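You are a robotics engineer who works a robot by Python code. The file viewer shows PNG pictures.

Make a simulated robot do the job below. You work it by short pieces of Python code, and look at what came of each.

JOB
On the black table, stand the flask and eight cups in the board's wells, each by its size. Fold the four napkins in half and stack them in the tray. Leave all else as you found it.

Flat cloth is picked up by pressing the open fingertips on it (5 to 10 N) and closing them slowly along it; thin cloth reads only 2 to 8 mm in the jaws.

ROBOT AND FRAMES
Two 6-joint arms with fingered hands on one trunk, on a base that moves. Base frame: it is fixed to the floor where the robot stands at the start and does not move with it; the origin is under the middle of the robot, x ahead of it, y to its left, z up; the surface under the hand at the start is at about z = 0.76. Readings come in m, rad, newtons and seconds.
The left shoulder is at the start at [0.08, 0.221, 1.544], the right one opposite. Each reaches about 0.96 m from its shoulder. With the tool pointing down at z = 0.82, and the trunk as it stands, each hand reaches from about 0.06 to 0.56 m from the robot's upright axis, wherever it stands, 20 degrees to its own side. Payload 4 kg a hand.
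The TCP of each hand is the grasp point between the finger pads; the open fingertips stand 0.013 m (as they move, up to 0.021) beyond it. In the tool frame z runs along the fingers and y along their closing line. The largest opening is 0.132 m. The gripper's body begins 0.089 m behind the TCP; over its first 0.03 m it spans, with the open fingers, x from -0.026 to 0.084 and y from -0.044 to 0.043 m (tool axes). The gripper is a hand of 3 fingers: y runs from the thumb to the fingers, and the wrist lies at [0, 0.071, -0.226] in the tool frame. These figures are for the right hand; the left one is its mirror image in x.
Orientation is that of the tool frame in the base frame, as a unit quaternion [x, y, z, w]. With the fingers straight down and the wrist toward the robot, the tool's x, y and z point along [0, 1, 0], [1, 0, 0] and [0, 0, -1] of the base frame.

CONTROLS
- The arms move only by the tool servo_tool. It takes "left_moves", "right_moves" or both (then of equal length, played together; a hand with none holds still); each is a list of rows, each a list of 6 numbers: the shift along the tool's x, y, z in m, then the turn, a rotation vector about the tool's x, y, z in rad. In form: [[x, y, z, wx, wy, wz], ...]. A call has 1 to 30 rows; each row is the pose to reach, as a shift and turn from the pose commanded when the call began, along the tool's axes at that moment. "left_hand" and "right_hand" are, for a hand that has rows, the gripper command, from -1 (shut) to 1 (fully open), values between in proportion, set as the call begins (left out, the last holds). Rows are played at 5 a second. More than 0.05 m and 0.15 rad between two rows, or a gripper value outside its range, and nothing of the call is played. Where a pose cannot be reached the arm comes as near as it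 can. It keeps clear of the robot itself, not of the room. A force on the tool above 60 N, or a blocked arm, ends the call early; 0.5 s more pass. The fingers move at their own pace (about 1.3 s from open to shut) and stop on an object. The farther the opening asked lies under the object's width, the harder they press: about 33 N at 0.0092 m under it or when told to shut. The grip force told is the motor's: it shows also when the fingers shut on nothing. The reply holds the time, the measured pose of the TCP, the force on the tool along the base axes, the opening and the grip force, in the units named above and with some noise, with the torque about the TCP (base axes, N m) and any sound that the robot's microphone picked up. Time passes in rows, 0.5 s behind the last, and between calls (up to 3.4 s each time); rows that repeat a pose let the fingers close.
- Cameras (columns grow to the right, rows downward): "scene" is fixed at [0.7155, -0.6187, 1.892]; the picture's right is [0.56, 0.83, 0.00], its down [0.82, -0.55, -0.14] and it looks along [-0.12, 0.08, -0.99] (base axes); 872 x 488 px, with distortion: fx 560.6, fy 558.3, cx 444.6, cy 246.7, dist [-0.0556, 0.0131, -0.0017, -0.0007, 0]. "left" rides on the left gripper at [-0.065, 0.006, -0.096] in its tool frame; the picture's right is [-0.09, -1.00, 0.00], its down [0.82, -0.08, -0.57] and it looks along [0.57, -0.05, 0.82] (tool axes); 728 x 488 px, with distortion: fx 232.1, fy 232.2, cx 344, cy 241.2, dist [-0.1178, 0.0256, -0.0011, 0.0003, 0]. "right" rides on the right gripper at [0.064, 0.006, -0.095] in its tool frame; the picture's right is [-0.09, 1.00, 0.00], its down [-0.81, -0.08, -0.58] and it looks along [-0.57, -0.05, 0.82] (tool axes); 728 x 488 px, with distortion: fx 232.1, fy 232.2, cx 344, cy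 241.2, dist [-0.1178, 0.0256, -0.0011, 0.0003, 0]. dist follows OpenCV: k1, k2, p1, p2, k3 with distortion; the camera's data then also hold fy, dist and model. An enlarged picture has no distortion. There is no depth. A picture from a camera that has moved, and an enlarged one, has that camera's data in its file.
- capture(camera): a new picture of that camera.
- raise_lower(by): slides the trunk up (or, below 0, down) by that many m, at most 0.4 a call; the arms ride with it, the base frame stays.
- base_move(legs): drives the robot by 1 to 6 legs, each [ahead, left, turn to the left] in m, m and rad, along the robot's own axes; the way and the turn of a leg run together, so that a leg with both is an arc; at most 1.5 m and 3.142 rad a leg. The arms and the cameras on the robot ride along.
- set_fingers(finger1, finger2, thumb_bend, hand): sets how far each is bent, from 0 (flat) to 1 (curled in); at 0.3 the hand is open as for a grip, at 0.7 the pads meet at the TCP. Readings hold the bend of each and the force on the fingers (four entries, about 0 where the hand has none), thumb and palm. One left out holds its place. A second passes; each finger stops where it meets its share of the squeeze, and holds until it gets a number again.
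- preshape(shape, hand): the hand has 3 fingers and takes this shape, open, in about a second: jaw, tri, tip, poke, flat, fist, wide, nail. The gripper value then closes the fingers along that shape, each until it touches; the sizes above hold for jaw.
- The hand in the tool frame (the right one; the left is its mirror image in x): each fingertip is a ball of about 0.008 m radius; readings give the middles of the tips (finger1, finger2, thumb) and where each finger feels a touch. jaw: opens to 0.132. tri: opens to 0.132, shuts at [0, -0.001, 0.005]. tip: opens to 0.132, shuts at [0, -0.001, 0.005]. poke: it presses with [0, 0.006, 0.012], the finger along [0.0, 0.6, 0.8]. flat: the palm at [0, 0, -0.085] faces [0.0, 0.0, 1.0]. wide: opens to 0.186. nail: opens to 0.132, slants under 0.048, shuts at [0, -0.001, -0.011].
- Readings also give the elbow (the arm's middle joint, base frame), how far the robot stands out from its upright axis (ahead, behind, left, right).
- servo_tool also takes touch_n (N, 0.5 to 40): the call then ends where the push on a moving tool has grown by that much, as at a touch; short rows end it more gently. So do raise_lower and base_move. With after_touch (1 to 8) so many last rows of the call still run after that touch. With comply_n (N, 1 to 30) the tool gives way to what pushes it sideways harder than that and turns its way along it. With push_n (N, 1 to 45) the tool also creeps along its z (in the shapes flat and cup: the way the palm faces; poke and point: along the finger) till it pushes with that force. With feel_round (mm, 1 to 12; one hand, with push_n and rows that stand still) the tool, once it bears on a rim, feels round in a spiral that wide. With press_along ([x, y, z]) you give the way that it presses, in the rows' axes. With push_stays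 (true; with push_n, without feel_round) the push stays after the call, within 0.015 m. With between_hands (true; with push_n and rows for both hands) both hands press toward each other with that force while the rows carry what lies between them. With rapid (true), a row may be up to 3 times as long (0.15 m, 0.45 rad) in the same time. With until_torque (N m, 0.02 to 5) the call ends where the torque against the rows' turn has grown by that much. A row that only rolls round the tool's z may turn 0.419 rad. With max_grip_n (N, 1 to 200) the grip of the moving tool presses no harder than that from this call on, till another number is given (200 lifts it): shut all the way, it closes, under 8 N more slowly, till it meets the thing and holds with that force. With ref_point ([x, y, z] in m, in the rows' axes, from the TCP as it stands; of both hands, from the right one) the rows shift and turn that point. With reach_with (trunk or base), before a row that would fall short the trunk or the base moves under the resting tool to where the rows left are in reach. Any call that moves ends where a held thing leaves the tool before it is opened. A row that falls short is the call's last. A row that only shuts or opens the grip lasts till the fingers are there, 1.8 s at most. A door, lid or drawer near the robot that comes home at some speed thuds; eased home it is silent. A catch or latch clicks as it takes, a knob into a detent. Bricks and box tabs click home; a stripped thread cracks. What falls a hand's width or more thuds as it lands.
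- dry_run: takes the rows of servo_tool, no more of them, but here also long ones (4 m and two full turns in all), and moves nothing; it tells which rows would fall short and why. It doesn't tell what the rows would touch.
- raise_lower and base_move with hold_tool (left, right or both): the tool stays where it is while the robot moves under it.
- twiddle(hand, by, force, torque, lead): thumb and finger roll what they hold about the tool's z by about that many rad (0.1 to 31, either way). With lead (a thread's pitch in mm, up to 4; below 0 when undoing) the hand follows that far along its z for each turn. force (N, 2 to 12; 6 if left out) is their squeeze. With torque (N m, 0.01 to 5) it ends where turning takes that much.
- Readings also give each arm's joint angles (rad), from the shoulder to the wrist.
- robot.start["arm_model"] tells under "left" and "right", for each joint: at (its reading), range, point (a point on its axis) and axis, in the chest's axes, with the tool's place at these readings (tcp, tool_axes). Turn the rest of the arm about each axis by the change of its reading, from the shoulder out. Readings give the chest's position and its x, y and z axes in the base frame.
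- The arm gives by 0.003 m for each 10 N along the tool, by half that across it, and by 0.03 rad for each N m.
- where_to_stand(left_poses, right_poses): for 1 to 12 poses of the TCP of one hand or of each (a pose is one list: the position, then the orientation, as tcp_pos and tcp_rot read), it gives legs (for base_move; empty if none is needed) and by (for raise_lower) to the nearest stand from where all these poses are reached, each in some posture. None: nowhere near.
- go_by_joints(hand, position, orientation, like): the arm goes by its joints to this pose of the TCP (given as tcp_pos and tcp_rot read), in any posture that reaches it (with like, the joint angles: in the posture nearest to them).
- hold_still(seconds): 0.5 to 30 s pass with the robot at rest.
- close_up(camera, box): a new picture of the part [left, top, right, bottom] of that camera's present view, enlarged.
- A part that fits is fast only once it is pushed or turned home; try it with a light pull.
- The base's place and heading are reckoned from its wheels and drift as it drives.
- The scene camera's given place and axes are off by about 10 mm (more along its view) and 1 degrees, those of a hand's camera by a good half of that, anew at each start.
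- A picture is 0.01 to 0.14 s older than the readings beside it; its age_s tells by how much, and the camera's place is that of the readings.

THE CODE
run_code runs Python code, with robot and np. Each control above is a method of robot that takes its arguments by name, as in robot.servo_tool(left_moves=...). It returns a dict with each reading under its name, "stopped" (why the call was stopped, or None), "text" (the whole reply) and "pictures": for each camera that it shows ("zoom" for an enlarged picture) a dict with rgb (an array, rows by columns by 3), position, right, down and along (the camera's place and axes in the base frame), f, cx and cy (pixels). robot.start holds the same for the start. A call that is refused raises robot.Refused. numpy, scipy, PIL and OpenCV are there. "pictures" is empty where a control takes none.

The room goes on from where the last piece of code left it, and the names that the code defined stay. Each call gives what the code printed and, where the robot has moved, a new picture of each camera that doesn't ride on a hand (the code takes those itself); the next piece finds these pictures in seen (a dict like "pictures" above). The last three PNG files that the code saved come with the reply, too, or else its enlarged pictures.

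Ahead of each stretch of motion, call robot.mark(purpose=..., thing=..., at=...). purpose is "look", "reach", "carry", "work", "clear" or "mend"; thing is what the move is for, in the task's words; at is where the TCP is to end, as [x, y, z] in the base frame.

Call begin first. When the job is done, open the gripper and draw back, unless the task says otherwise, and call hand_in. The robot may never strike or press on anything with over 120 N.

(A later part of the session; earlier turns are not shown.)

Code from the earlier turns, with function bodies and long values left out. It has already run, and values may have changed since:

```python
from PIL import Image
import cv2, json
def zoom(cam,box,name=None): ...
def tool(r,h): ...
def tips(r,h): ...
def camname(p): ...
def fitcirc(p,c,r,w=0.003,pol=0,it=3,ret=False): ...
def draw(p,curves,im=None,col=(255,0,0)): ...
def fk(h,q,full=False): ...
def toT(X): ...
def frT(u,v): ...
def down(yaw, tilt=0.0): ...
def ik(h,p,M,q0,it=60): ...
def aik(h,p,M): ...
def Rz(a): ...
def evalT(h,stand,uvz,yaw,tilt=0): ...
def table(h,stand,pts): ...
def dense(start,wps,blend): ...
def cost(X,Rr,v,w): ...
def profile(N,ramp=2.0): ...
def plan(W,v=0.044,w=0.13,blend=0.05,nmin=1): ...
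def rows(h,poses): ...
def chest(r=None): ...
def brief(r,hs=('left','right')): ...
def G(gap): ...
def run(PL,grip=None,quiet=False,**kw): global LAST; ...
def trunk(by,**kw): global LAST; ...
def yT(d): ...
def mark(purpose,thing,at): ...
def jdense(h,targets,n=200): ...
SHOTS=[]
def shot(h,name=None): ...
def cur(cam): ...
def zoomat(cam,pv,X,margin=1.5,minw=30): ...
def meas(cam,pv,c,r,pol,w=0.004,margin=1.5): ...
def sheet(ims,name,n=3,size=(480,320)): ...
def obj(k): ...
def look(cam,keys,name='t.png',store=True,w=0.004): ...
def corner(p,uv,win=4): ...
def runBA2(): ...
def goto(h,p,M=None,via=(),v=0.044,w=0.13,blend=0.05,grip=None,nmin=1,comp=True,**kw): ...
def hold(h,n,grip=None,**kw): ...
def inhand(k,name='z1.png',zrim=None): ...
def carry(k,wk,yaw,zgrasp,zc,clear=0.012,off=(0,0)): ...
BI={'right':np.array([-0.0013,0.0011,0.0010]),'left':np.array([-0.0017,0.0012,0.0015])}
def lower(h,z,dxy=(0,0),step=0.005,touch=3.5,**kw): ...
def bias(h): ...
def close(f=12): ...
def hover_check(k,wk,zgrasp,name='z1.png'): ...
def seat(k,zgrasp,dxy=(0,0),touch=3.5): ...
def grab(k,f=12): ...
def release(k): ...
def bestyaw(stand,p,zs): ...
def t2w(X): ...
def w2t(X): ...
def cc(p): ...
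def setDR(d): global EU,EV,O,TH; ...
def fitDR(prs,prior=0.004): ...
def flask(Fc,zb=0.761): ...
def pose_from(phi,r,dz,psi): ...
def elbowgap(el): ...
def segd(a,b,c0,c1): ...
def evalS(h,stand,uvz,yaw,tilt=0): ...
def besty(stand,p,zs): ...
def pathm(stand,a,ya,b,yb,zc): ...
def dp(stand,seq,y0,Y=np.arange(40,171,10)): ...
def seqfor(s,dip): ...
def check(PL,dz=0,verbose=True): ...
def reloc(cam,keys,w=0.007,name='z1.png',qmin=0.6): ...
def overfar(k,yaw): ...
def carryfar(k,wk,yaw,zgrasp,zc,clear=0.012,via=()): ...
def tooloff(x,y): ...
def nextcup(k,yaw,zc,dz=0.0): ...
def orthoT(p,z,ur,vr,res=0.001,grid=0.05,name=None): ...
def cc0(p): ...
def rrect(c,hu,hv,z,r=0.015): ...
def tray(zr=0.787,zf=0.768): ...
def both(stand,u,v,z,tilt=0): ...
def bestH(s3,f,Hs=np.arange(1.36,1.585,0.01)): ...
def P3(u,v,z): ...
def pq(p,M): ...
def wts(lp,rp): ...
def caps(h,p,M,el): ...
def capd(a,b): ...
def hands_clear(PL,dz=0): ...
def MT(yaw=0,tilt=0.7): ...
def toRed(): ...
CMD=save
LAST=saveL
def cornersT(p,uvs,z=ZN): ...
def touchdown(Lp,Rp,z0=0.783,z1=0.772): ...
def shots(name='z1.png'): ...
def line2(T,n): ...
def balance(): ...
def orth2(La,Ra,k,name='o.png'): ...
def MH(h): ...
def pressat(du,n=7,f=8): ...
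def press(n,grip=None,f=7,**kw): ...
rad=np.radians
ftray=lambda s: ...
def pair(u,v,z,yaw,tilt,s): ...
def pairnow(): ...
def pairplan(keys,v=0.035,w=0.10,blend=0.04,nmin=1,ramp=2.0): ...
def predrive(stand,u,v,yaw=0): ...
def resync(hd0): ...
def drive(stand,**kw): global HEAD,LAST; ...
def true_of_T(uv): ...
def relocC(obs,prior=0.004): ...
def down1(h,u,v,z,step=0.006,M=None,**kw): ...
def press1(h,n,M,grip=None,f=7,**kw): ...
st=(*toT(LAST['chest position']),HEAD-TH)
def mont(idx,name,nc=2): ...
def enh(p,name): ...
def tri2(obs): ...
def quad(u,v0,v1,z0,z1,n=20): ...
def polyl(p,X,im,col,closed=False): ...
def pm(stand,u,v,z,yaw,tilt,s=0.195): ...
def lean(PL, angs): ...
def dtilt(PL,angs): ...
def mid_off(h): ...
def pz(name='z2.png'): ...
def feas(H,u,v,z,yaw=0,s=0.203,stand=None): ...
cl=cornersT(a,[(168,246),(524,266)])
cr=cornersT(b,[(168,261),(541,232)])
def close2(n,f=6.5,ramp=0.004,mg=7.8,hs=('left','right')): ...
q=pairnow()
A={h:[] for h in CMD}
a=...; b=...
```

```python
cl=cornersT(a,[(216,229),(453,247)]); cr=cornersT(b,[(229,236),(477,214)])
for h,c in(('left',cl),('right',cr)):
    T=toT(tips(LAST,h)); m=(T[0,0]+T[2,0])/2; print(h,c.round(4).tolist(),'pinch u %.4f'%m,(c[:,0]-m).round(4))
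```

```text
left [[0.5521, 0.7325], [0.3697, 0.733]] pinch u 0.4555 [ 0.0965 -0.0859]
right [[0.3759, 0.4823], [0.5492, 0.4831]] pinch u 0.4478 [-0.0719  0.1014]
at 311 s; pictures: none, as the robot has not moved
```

```python
trunk(1.534-LAST['chest position'][2])
q=pairnow(); s_=q[5]-0.002; print(q)
for (u,v,z) in [(0.452,0.60,0.885),(0.45,0.58,0.905),(0.45,0.53,0.925),(0.452,0.42,0.937)]: print(u,v,z,feas(1.534,u,v,z))
PL=pairplan([(0.452,0.598,0.89,0.3,15,s_),(0.45,0.55,0.925,0,28,s_),(0.454,0.42,0.938,0,30,s_),(0.46,0.1875,0.932,0,29,s_)],v=0.026,w=0.09,blend=0.04)
if check(PL) and hands_clear(PL):
    mark('carry','teal napkin',P3(0.46,0.1875,0.932))
    run(PL); a,b=shots('z1.png'); zoom('scene',[240,210,460,370],'z3.png'); print(LAST['left_fingertips'],LAST['right_fingertips'])
```

```text
t=312.0 stop=None chest z 1.534
 left p=[ 0.7285 -0.2905  0.8695] err(mm)=[ 0.3 -0.4 -0.8] rot=[-0.003 -0.006 -0.003] F=[-0.4, -0.6, 0.1] gap=0.0029 grip=7.9
 right p=[ 0.6745 -0.4828  0.8685] err(mm)=[ 0.5 -0.6 -1.6] rot=[-0.003 -0.003 -0.002] F=[-0.1, -0.1, -0.6] gap=0.0059 grip=8.2
[0.4553 0.6048 0.8693 0.4265 0.3    0.1995]
0.452 0.6 0.885 ((0.72, 54), (12, 54))
0.45 0.58 0.905 ((0.66, 54), (18, 54))
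0.45 0.53 0.925 ((0.62, 54), (22, 54))
0.452 0.42 0.937 ((0.63, 54), (26, 54))
left rows 21 margins [1.   1.24 0.81 2.74 0.02 2.33] dmax 0.686 dq 0.17 elbowgap 0.156 flask 0.186
right rows 21 margins [1.39 1.02 0.72 2.49 0.11 2.3 ] dmax 0.695 dq 0.17 elbowgap 0.095 flask 0.168
hand-hand 0.026  hand-flask 0.180  zmin 0.873 vmax 0.704
t=318.2 stop=None chest z 1.534
 left p=[ 0.614  -0.693   0.9326] err(mm)=[-2.9  0.3 -0.4] rot=[-0.003 -0.005 -0.005] F=[-0.9, -0.7, -0.1] gap=0.0030 grip=7.4
 right p=[ 0.5601 -0.8825  0.9321] err(mm)=[-1.7  0.6 -0.7] rot=[-0.004 -0.004 -0.001] F=[-0.3, -0.5, 0.4] gap=0.0059 grip=7.5
  >> left joints allow a turn about the tool's z of: [3.84, -2.094] | right joints allow a turn about the tool's z of: [3.316, -2.443]
[[-0.0117, 0.0071, 0.0054], [0.0118, 0.0145, 0.0039], [0.0, -0.0045, 0.0036]] [[0.0117, -0.0012, 0.0048], [-0.0116, 0.0072, 0.0031], [-0.0002, -0.0138, 0.0033]]
at 320 s; pictures: scene, z1.png, z3.png
```

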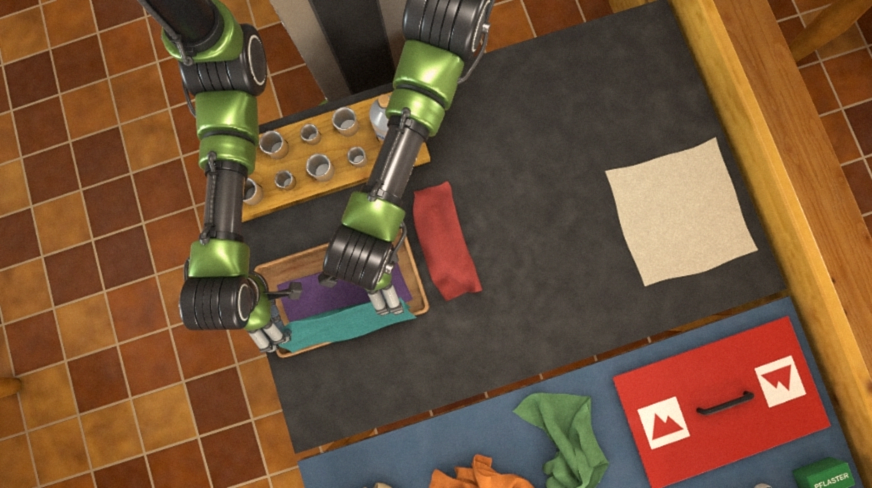

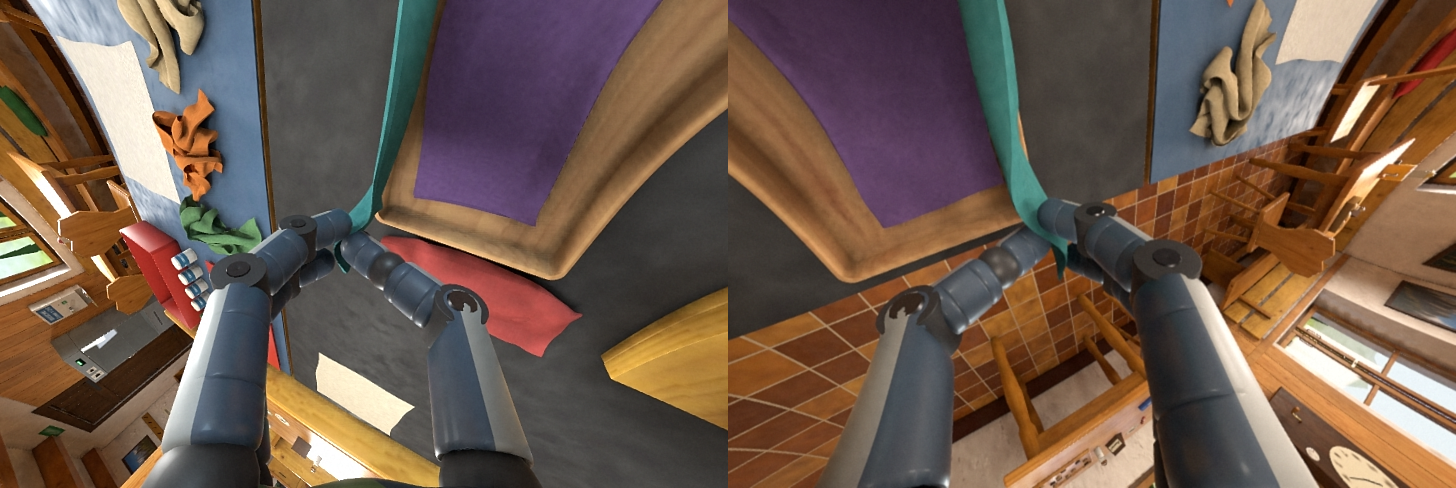

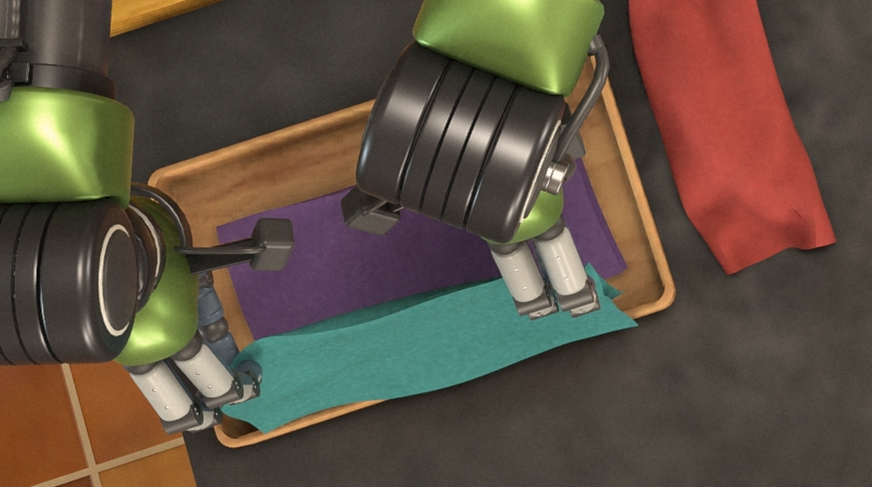

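```python
PL=pairplan([(0.447,0.1875,0.895,0,25,s_),(0.428,0.1875,0.858,0,21,s_),(0.395,0.1875,0.822,0,18,s_),(0.364,0.1875,0.802,0,15,s_)],v=0.016,w=0.06,blend=0.03)
if check(PL) and hands_clear(PL):
    mark('carry','teal napkin',P3(0.364,0.1875,0.802))
    run(PL); a,b=shots('z1.png'); zoom('scene',[240,210,460,370],'z3.png')
```

```text
left rows 12 margins [0.96 1.6  0.54 2.58 0.32 2.33] dmax 0.709 dq 0.07 elbowgap 0.194 flask 0.154
right rows 12 margins [1.36 1.03 0.79 2.73 0.12 2.69] dmax 0.586 dq 0.04 elbowgap 0.097 flask 0.199
hand-hand 0.026  hand-flask 0.147  zmin 0.803 vmax 0.287
t=322.8 stop=None chest z 1.534
 left p=[ 0.5231 -0.6658  0.8017] err(mm)=[-1.6  0.7 -1.3] rot=[ 0.004 -0.004 -0.002] F=[-0.3, -0.5, 0.4] gap=0.0030 grip=7.5
 right p=[ 0.4694 -0.8559  0.801 ] err(mm)=[-0.2  0.4 -1.8] rot=[-0.    -0.002 -0.001] F=[0.1, -0.8, 0.9] gap=0.0059 grip=8.2
  >> left joints allow a turn about the tool's z of: [0.524, -1.92] | right joints allow a turn about the tool's z of: [3.316, -2.269]
at 325 s; pictures: scene, z1.png, z3.png
```

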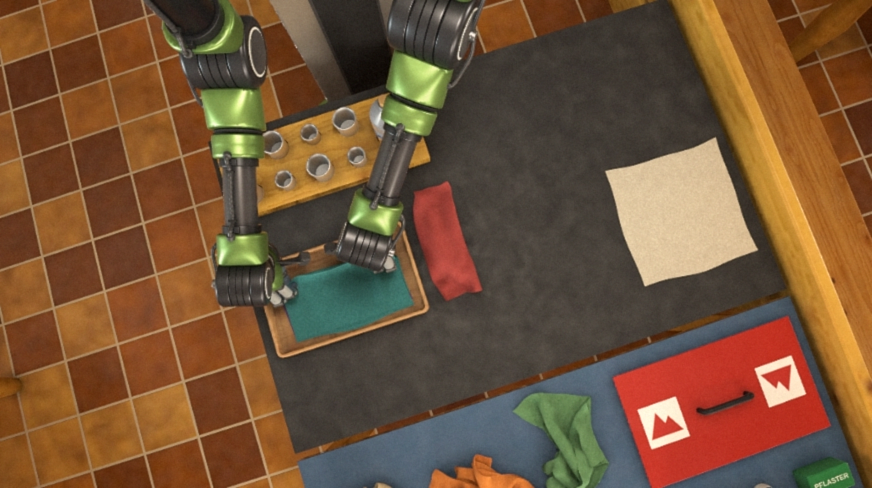

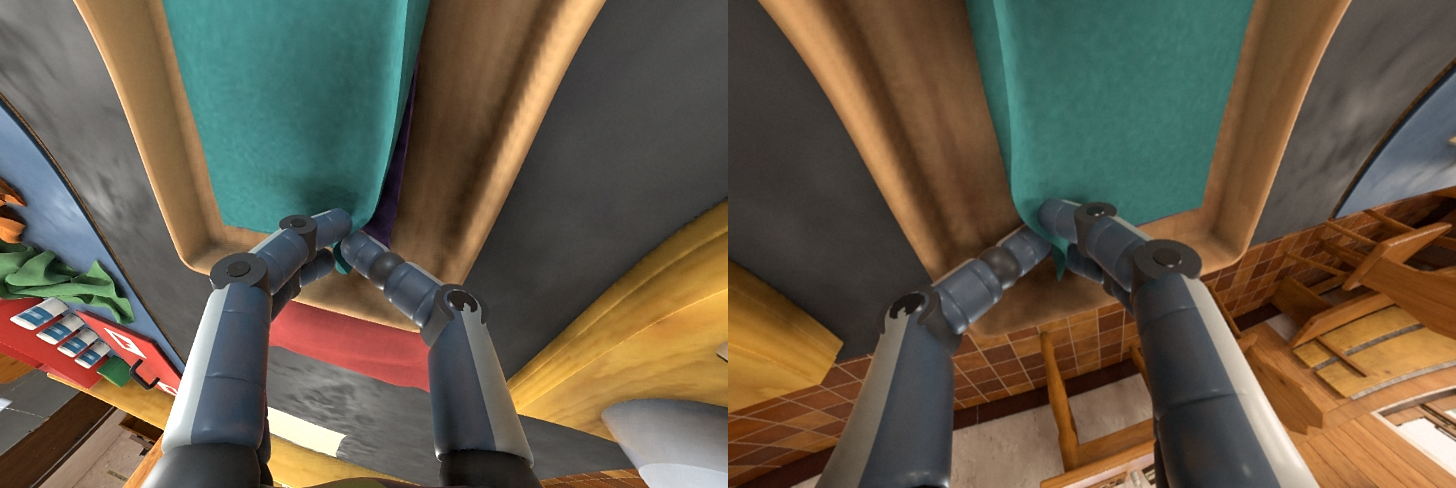

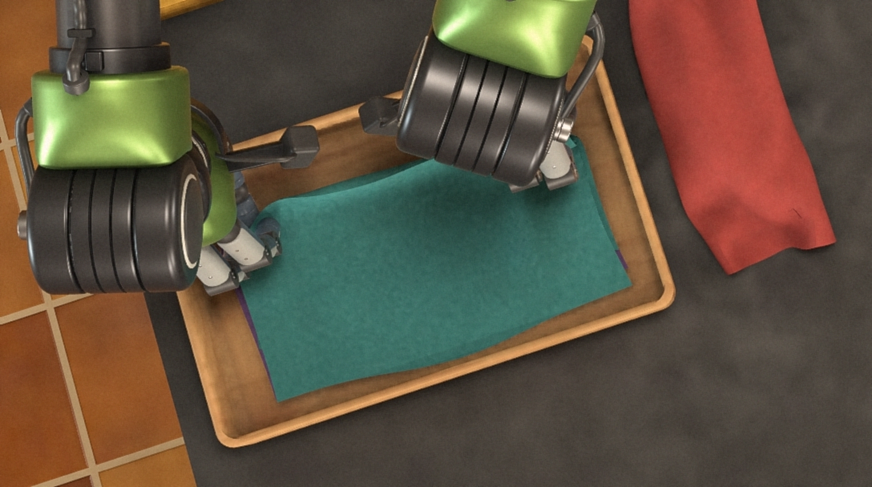

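```python
def release(gap=0.03):
    q=pairnow(); A={h:[] for h in CMD}
    for dz_,du,t in [(0,0,15),(0.001,0.001,15),(0.006,0.001,15.5),(0.018,0.002,17),(0.034,0.006,19),(0.048,0.010,21)]:
        pp=pair(q[0]+du,q[1],q[2]+dz_,0,t,q[5])
        for h in A: A[h].append(pp[h])
    if check(A): run(A,grip={'left':G(gap),'right':G(gap)})
mark('clear','teal napkin',P3(0.374,0.1875,0.85))
release(); a,b=shots('z1.png'); zoom('scene',[240,210,460,370],'z2.png')
zs=zoom('scene',[380,175,520,310]); orthoT(cc(zs),0.77,(0.22,0.52),(0.33,0.50),res=0.0004,grid=0.02,name='o.png')
```

```text
left rows 6 margins [0.94 1.52 0.54 2.58 0.41 2.29] dmax 0.709 dq 0.13 elbowgap 0.167 flask 0.146
right rows 6 margins [1.35 0.95 0.9  2.73 0.22 2.67] dmax 0.586 dq 0.07 elbowgap 0.070 flask 0.199
t=328.4 stop=None chest z 1.534
 left p=[ 0.5325 -0.6685  0.8497] err(mm)=[-1.8  0.8 -1.3] rot=[ 0.    -0.004 -0.003] F=[-0.3, -1.0, -0.4] gap=0.0285 grip=0.1
 right p=[ 0.4782 -0.8589  0.8491] err(mm)=[-1.   0.2 -1.7] rot=[-0.003 -0.001  0.001] F=[-0.4, -0.7, 0.1] gap=0.0293 grip=0.1
  >> left joints allow a turn about the tool's z of: [3.84, -2.094] | right joints allow a turn about the tool's z of: [2.443, -1.571]
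at 328 s; pictures: scene, z1.png, z2.png, o.png
```

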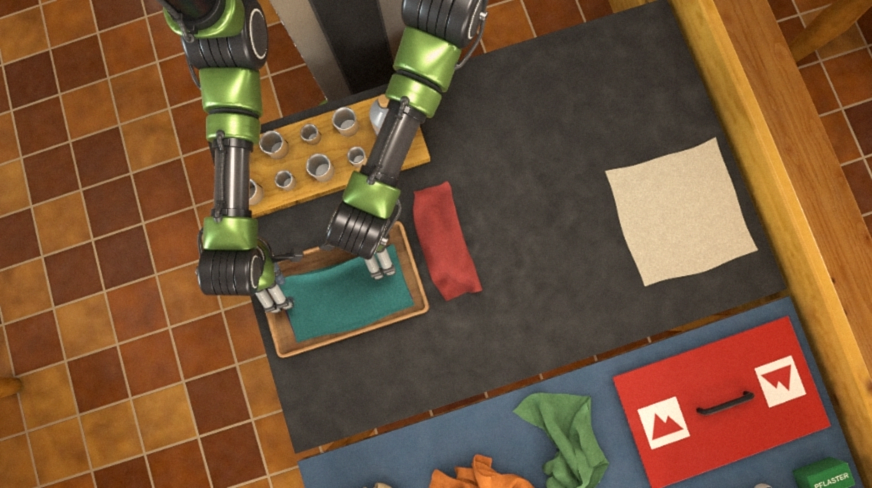

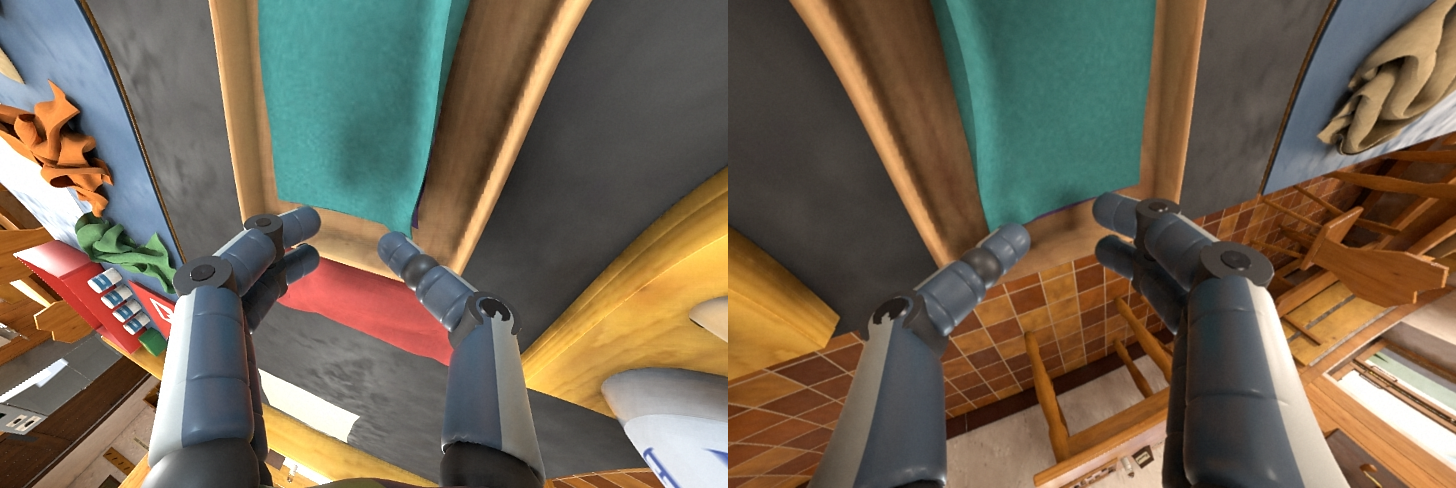

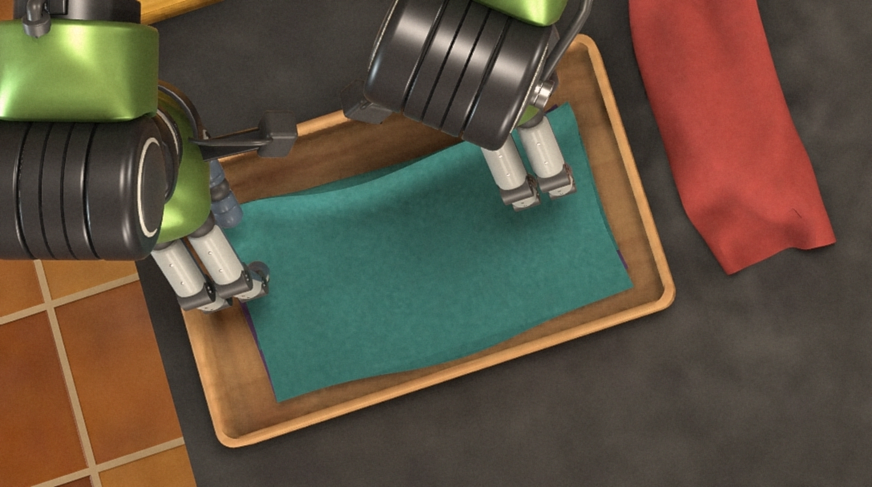

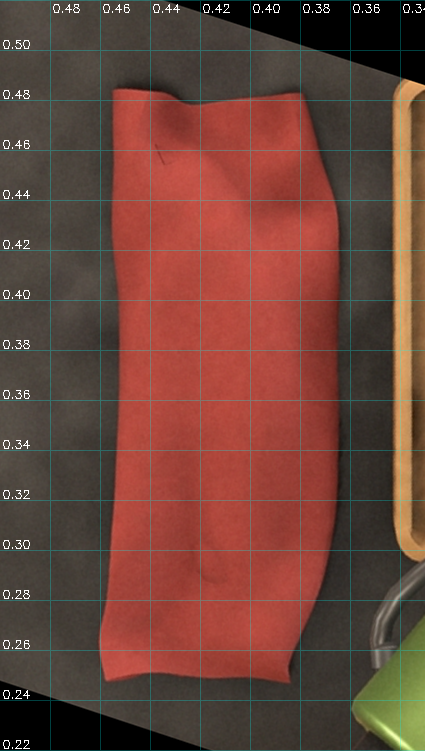

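```python
idx=[i for i,p in enumerate(SHOTS) if p['cam']=='right' and 289<p['r']['clock']<312]
print([(i,SHOTS[i]['r']['clock']) for i in idx])
def crop(i,box,s=3): 
    x0,y0,x1,y1=box; return cv2.resize(SHOTS[i]['rgb'][y0:y1,x0:x1],None,fx=s,fy=s,interpolation=cv2.INTER_CUBIC)
Image.fromarray(np.vstack([crop(i,(20,265,430,405),3) for i in (idx[1],idx[2],idx[-2])])).save('z1.png')
j=[i for i,p in enumerate(SHOTS) if 261<p['r']['clock']<263]; print(j)
Image.fromarray(np.hstack([crop(j[0],(280,60,480,240),3),crop(j[1],(160,60,360,240),3)])).save('z2.png')
zs=zoom('scene',[405,175,490,305],'z3.png')
```

```text
[(99, 290.4), (101, 294.9), (103, 298.9), (105, 301.9), (107, 304.1), (109, 308.3), (111, 310.4)]
[82, 83]
at 328 s; pictures: z1.png, z2.png, z3.png
```

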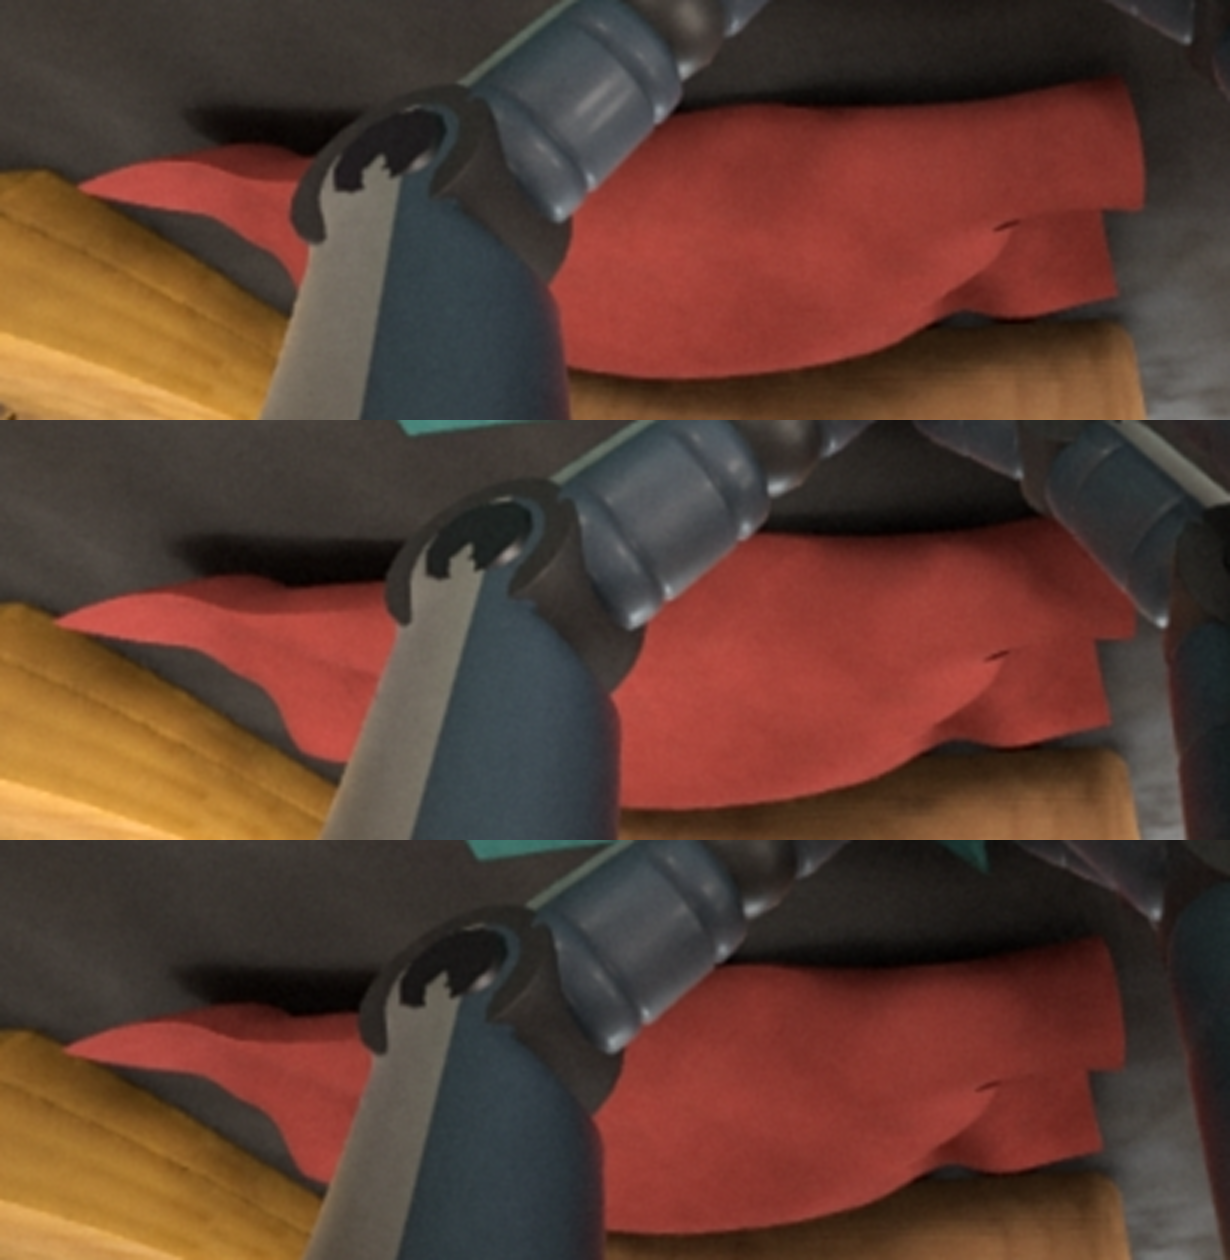

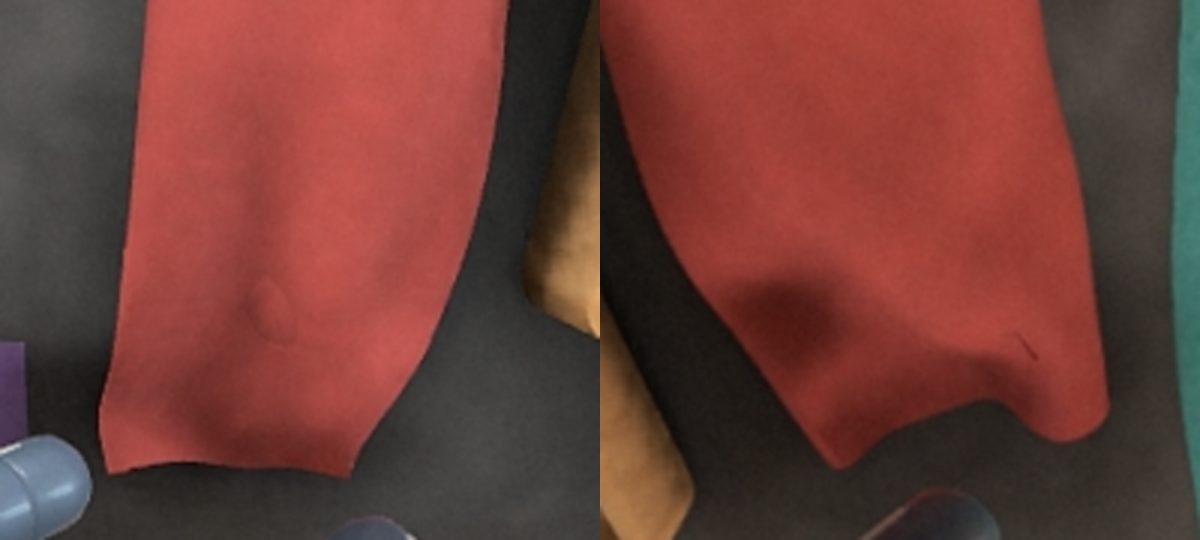

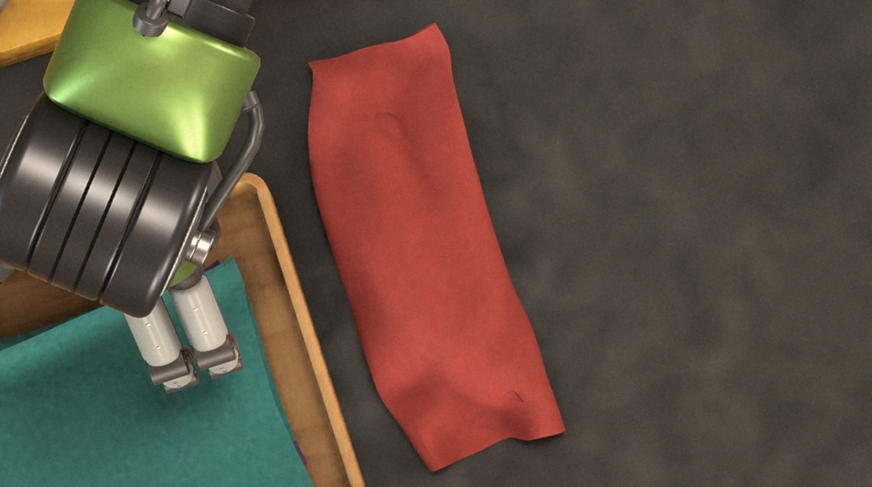

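```python
path=[(0.36,0.388,0.82,0),(0.36,0.388,0.778,0),(0.372,0.44,0.778,-15),(0.375,0.50,0.778,-42),(0.355,0.56,0.778,-72),(0.31,0.60,0.778,-90),(0.2,0.605,0.778,-90),(0.12,0.605,0.778,-90),(0.12,0.605,0.82,-90)]
for h in('left','right'):
  for H in (1.48,1.50,1.515,1.534):
    print(h,H,[round(float(evalS(h,(*st,H),[u,v,z],rad(y),0)),2) for u,v,z,y in path])
for H in (1.48,1.50,1.515,1.534):
    print(H,[(u,pm((*st,H),u,0.605,0.776,0,0,0.2)) for u in (0.22,0.26,0.30,0.34,0.38,0.42)])
```

```text
left 1.48 [-0.0, 0.15, 0.07, 0.06, 0.22, 0.4, 0.37, 0.29, 0.23]
left 1.5 [0.07, 0.14, 0.17, 0.14, 0.28, 0.45, 0.41, 0.29, 0.27]
left 1.515 [0.12, 0.05, 0.08, 0.21, 0.33, 0.49, 0.45, 0.29, 0.29]
left 1.534 [0.18, -1.0, -1.0, 0.1, 0.39, 0.54, 0.49, 0.29, 0.29]
right 1.48 [-0.09, 0.04, 0.19, 0.5, 0.63, 0.52, 0.19, 0.06, 0.04]
right 1.5 [-0.03, 0.1, 0.25, 0.45, 0.51, 0.56, 0.26, 0.07, 0.05]
right 1.515 [0.02, 0.15, 0.3, 0.36, 0.42, 0.5, 0.31, 0.09, 0.06]
right 1.534 [0.08, 0.22, 0.28, 0.24, 0.31, 0.38, 0.37, 0.11, 0.07]
1.48 [(0.22, (-0.05, 0.24)), (0.26, (-0.05, 0.21)), (0.3, (-0.04, 0.19)), (0.34, (-0.01, 0.2)), (0.38, (0.04, 0.22)), (0.42, (0.13, 0.09))]
1.5 [(0.22, (0.01, 0.29)), (0.26, (0.01, 0.27)), (0.3, (0.03, 0.26)), (0.34, (0.06, 0.27)), (0.38, (0.12, 0.16)), (0.42, (0.07, -1.0))]
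1.515 [(0.22, (0.06, 0.33)), (0.26, (0.06, 0.31)), (0.3, (0.08, 0.31)), (0.34, (0.12, 0.24)), (0.38, (0.19, 0.07)), (0.42, (-1.0, -1.0))]
1.534 [(0.22, (0.12, 0.39)), (0.26, (0.12, 0.38)), (0.3, (0.15, 0.27)), (0.34, (0.2, 0.12)), (0.38, (0.09, -1.0)), (0.42, (-1.0, -1.0))]
at 328 s; pictures: none, as the robot has not moved
```

```python
TILT={'left':0.1,'right':0.0}
PL=plan({'left':[(P3(0.36,0.50,0.865)-BI['left'],MT(0,16)),(P3(0.29,0.80,0.85)-BI['left'],MT(0,10))],'right':[(P3(0.37,0.33,0.85)-BI['right'],MT(0,14)),(P3(0.365,0.391,0.83)-BI['right'],MT(0,5)),(P3(0.365,0.391,0.80)-BI['right'],MH('right'))]},v=0.04,w=0.10,blend=0.03)
if check(PL) and hands_clear(PL):
    mark('mend','red napkin',P3(0.365,0.391,0.778))
    run(PL,grip={'right':G(0.11),'left':G(0.02)})
    b=shot('right','z1.png'); print(toT(tips(LAST,'right')).round(4).tolist(),tips(LAST,'right')[:,2]); zoom('scene',[240,210,460,370],'z2.png')
```

```text
left rows 15 margins [0.96 1.1  1.   2.6  0.04 2.31] dmax 0.662 dq 0.12 elbowgap 0.122 flask 0.142
right rows 15 margins [1.38 0.94 0.88 2.52 0.1  2.45] dmax 0.656 dq 0.13 elbowgap 0.065 flask 0.153
hand-hand 0.030  hand-flask 0.126  zmin 0.801 vmax 0.800
t=332.9 stop=None chest z 1.534
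 left p=[ 0.5974 -0.1519  0.8491] err(mm)=[ 0.5  0.6 -1.9] rot=[-0.005 -0.004 -0.006] F=[0.3, -0.6, -0.3] gap=0.0193 grip=0.1
 right p=[ 0.5556 -0.5665  0.7989] err(mm)=[ 0.7 -0.2 -1.9] rot=[-0.    -0.003 -0.004] F=[-0.5, 0.3, 0.7] gap=0.1092 grip=0.1
  >> left joints allow a turn about the tool's z of: [2.443, -3.665] | right joints allow a turn about the tool's z of: [2.443, -3.665]
[[0.4281, 0.403], [0.4279, 0.379], [0.3011, 0.3924]] [0.7932 0.7941 0.7948]
at 333 s; pictures: scene, z1.png, z2.png
```

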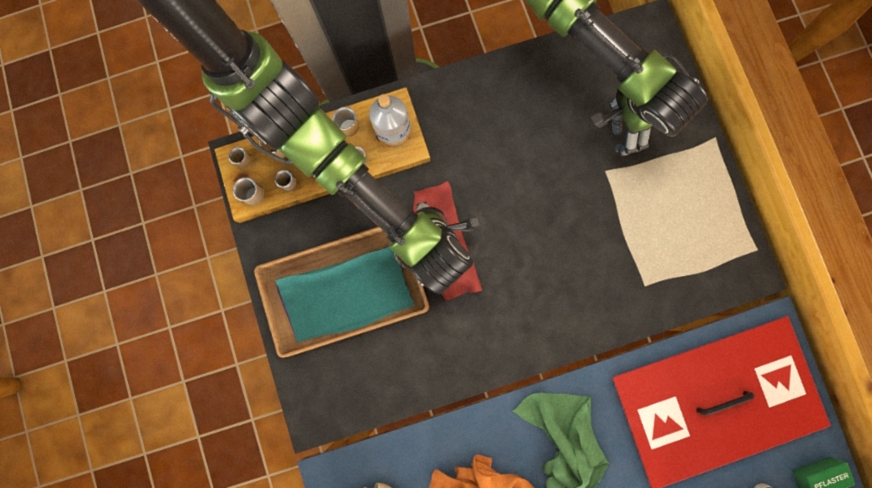

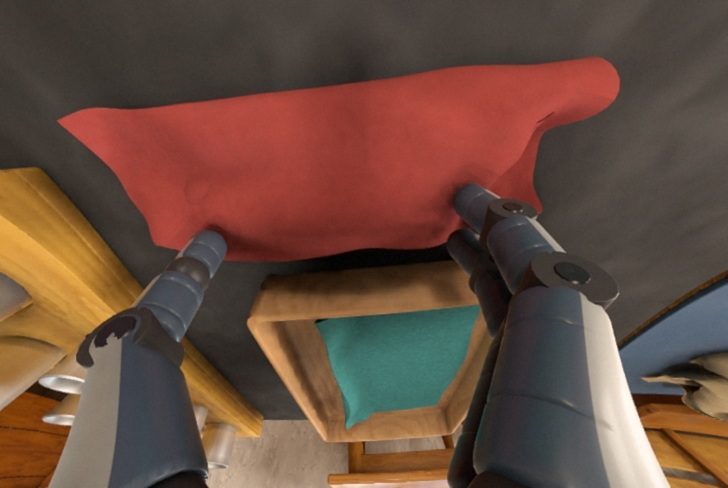

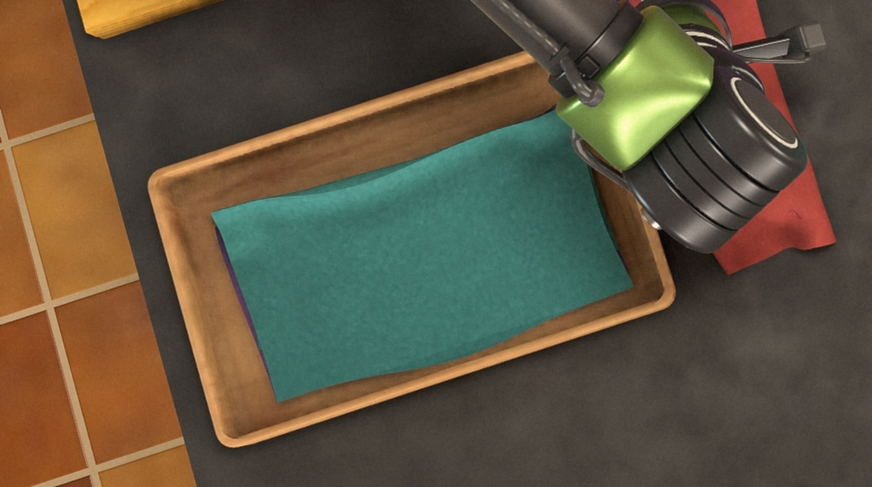

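```python
T0={h:(np.array(LAST[h+'_wrist_force']),np.array(LAST[h+'_torque'])) for h in('left','right')}
r=down1('right',0.365,0.391,0.7795,step=0.007)
zc=0.7785
W={'right':[(P3(u,v,zc)-BI['right'],MT(y,0)) for u,v,y in[(0.372,0.44,-15),(0.375,0.50,-42),(0.355,0.56,-72),(0.305,0.603,-90),(0.165,0.605,-90)]]}
PL=plan(W,v=0.019,w=0.12,blend=0.04); PL['right']=[(P3(0.365,0.391,zc)-BI['right'],MT(0,0))]*2+PL['right']; print(len(PL['right']))
if check(PL) and hands_clear(PL):
    mark('mend','red napkin',P3(0.165,0.605,0.778))
    r=run(PL,push_n=4); CMD['right']=(np.array([*PL['right'][-1][0][:2],tool(r,'right')[0][2]-0.001]),PL['right'][-1][1]); balance()
    b=shot('right','z1.png'); zoom('scene',[420,60,620,230],'z2.png')
```

```text
right rows 3 margins [1.55 1.34 0.92 2.53 0.17 2.5 ] dmax 0.671 dq 0.04 elbowgap 0.181 flask 0.157
hand-hand 0.258  hand-flask 0.134  zmin 0.780 vmax 0.800
t=333.9 stop=None chest z 1.534
 right p=[ 0.5553 -0.5662  0.7789] err(mm)=[ 0.4  0.1 -1.4] rot=[-0.    -0.003 -0.004] F=[0.1, -0.5, 0.8] gap=0.1092 grip=0.1
  >> right joints allow a turn about the tool's z of: [2.443, -3.665]
26
right rows 26 margins [0.75 1.18 0.79 2.08 0.22 0.33] dmax 0.687 dq 0.16 elbowgap 0.102 flask 0.039
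hand-hand 0.083  hand-flask 0.052  zmin 0.779 vmax 0.800
t=339.7 stop=None chest z 1.534
 right p=[ 0.4254 -0.303   0.7731] err(mm)=[0. 0. 0.] rot=[-0.011 -0.008 -0.   ] F=[2.3, -2.6, 3.5] gap=0.1106 grip=0.1
  >> right joints allow a turn about the tool's z of: [0.0, -2.094]
left Fz 0.4  centre of push x -0.0386 y 0.1906  tilt 10.28 roll -0.23 z 0.8492
right Fz 2.8  centre of push x -0.0237 y -0.0500  tilt 0.49 roll 0.65 z 0.7731
at 340 s; pictures: scene, z1.png, z2.png
```

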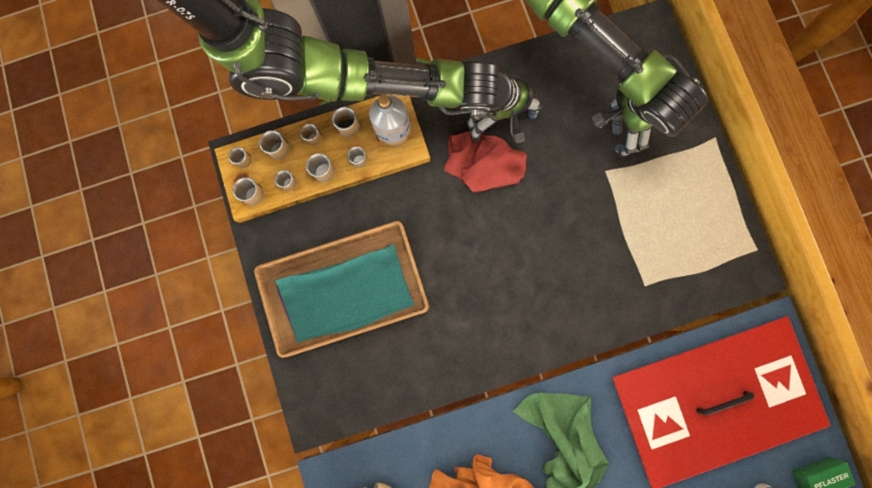

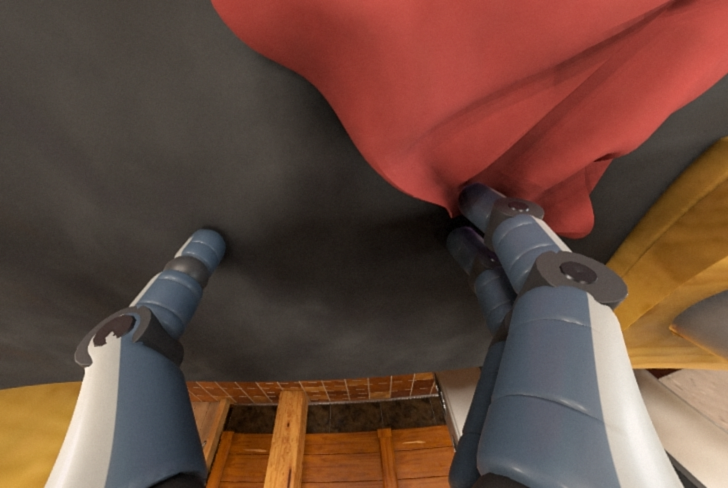

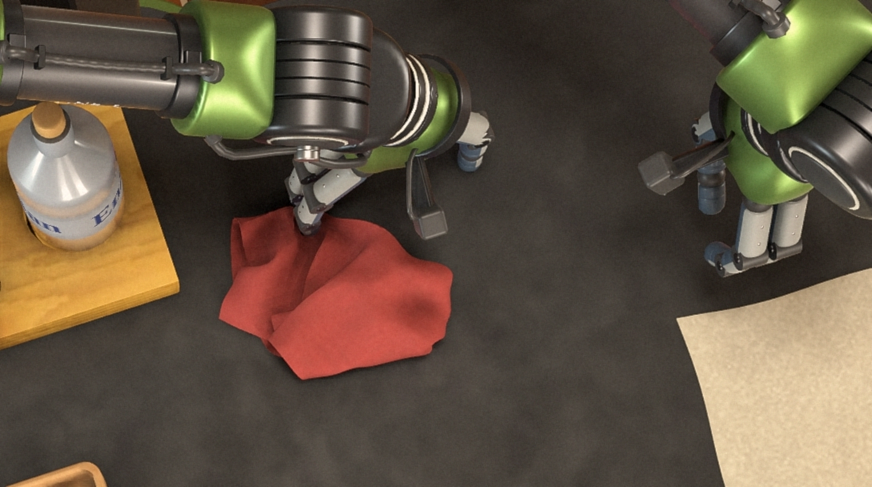

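```python
zs=zoom('scene',[430,115,545,205],'z1.png'); orthoT(cc(zs),0.772,(0.15,0.33),(0.44,0.66),res=0.0003,grid=0.02,name='o.png')
zr=zoom('right',[380,0,728,260],'z2.png')
```

```text
at 340 s; pictures: z1.png, o.png, z2.png
```

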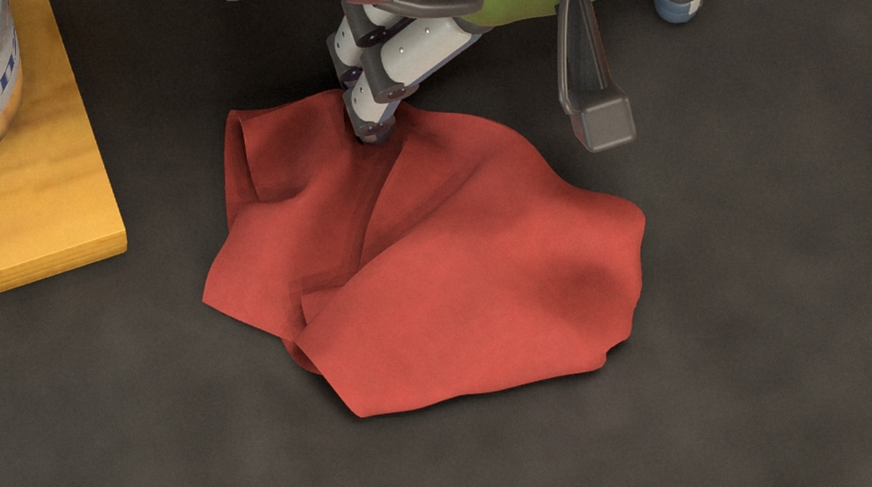

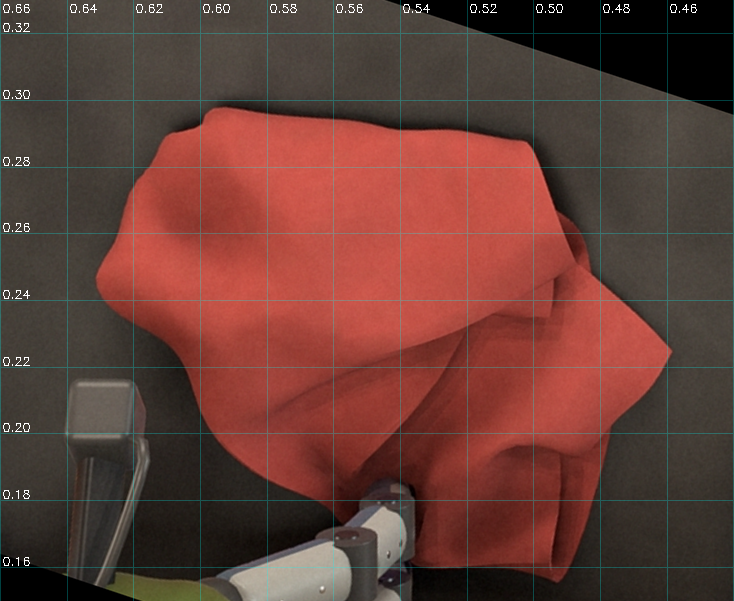

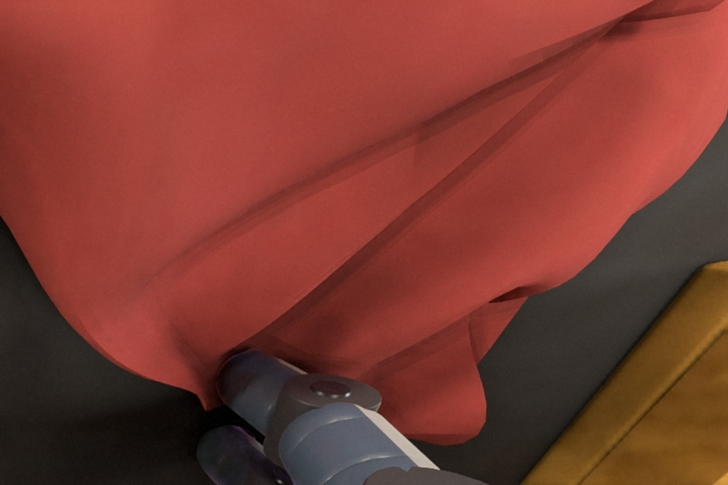

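```python
p0=CMD['right'][0]
PL=plan({'right':[(p0+[0,0,0.06],MT(-88,4)),(P3(0.27,0.50,0.865)-BI['right'],MT(-50,14)),(P3(0.37,0.25,0.865)-BI['right'],MT(0,24))],
         'left':[(P3(0.29,0.70,0.86)-BI['left'],MT(-25,10)),(P3(0.27,0.52,0.845)-BI['left'],MT(-64,3)),(P3(0.264,0.502,0.815)-BI['left'],MT(-68,0))]},v=0.04,w=0.13,blend=0.04)
n=len(PL['left']); k=8
PL={'left':[CMD['left']]*k+PL['left'],'right':PL['right']+[PL['right'][-1]]*k}
ok=check(PL) and hands_clear(PL); print(ok)
if ok:
    mark('mend','red napkin',P3(0.264,0.502,0.78))
    run(PL,grip={'right':G(0.04),'left':G(0.04)})
    a=shot('left','z1.png'); zl=zoom('left',[160,20,560,290],'z2.png'); zl['cam']='left'; print(toT(tips(LAST,'left')).round(4).tolist())
```

```text
left rows 24 margins [1.12 1.02 0.95 2.44 0.06 2.3 ] dmax 0.606 dq 0.10 elbowgap 0.101 flask 0.103
right rows 24 margins [0.75 0.88 0.8  2.41 0.23 0.28] dmax 0.635 dq 0.24 elbowgap 0.061 flask 0.044
hand-hand 0.058  hand-flask 0.057  zmin 0.785 vmax 0.800
True
t=345.1 stop=None chest z 1.534
 left p=[ 0.4877 -0.4312  0.8142] err(mm)=[-1.1  0.3 -1.8] rot=[-0.004 -0.006 -0.007] F=[1.6, -0.8, 1.6] gap=0.0390 grip=0.1
 right p=[ 0.5201 -0.7034  0.866 ] err(mm)=[-0.3 -0.3  0.2] rot=[ 0.001 -0.003 -0.003] F=[-0.2, -0.5, 0.2] gap=0.0399 grip=0.1
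  >> left joints allow a turn about the tool's z of: [2.269, -0.524] | right joints allow a turn about the tool's z of: [2.618, -3.316]
[[0.261, 0.4719], [0.2832, 0.4804], [0.2524, 0.5292]]
at 345 s; pictures: scene, z1.png, z2.png
```

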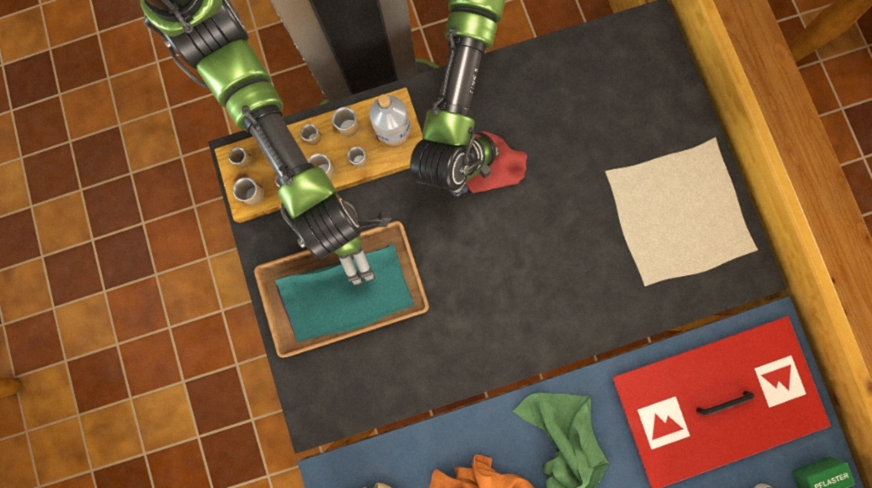

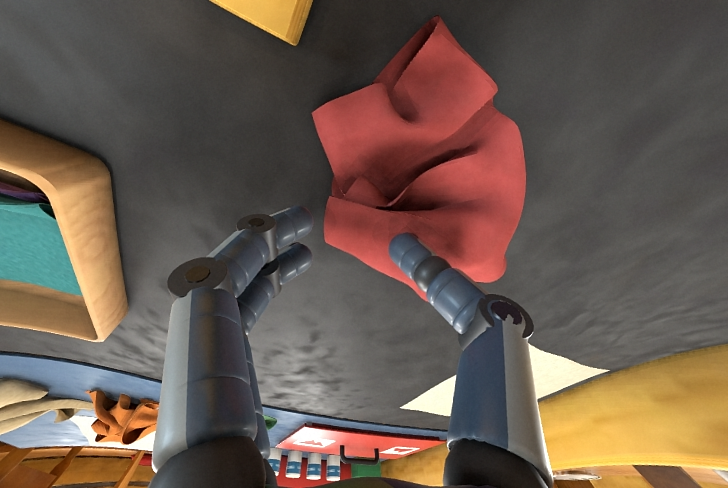

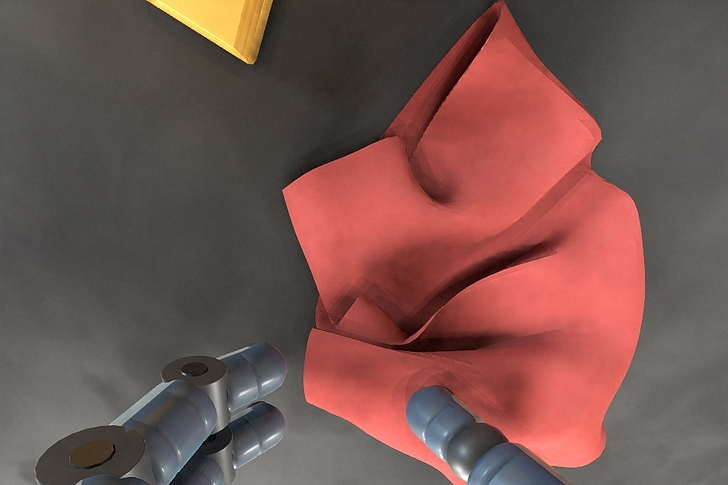

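```python
for nm,l,s in [('panel corner',(305,400),(361,416)),('kink',(312,330),(297,342)),('small corner',(362,295),(301,294)),('seam end',(283,191),(204,301)),('fold end',(500,3),(231,111)),('left bulge',(603,455),(645,212))]:
    print(nm,tri2([(zl,l),(zs,s)]))
z3=zoom('left',[305,150,435,250],'z1.png'); z3['cam']='left'; enh(z3,'z2.png')
```

```text
panel corner (array([0.2892, 0.4998, 0.7797]), [0.0019, 0.0019])
kink (array([0.2553, 0.4866, 0.7857]), [0.0005, 0.0005])
small corner (array([0.2368, 0.4958, 0.7827]), [0.0011, 0.0011])
seam end (array([0.2223, 0.4593, 0.7624]), [0.0008, 0.0008])
fold end (array([0.1596, 0.4917, 0.7834]), [0.0003, 0.0003])
left bulge (array([0.2501, 0.6279, 0.7903]), [0.0004, 0.0004])
at 345 s; pictures: z1.png, z2.png
```

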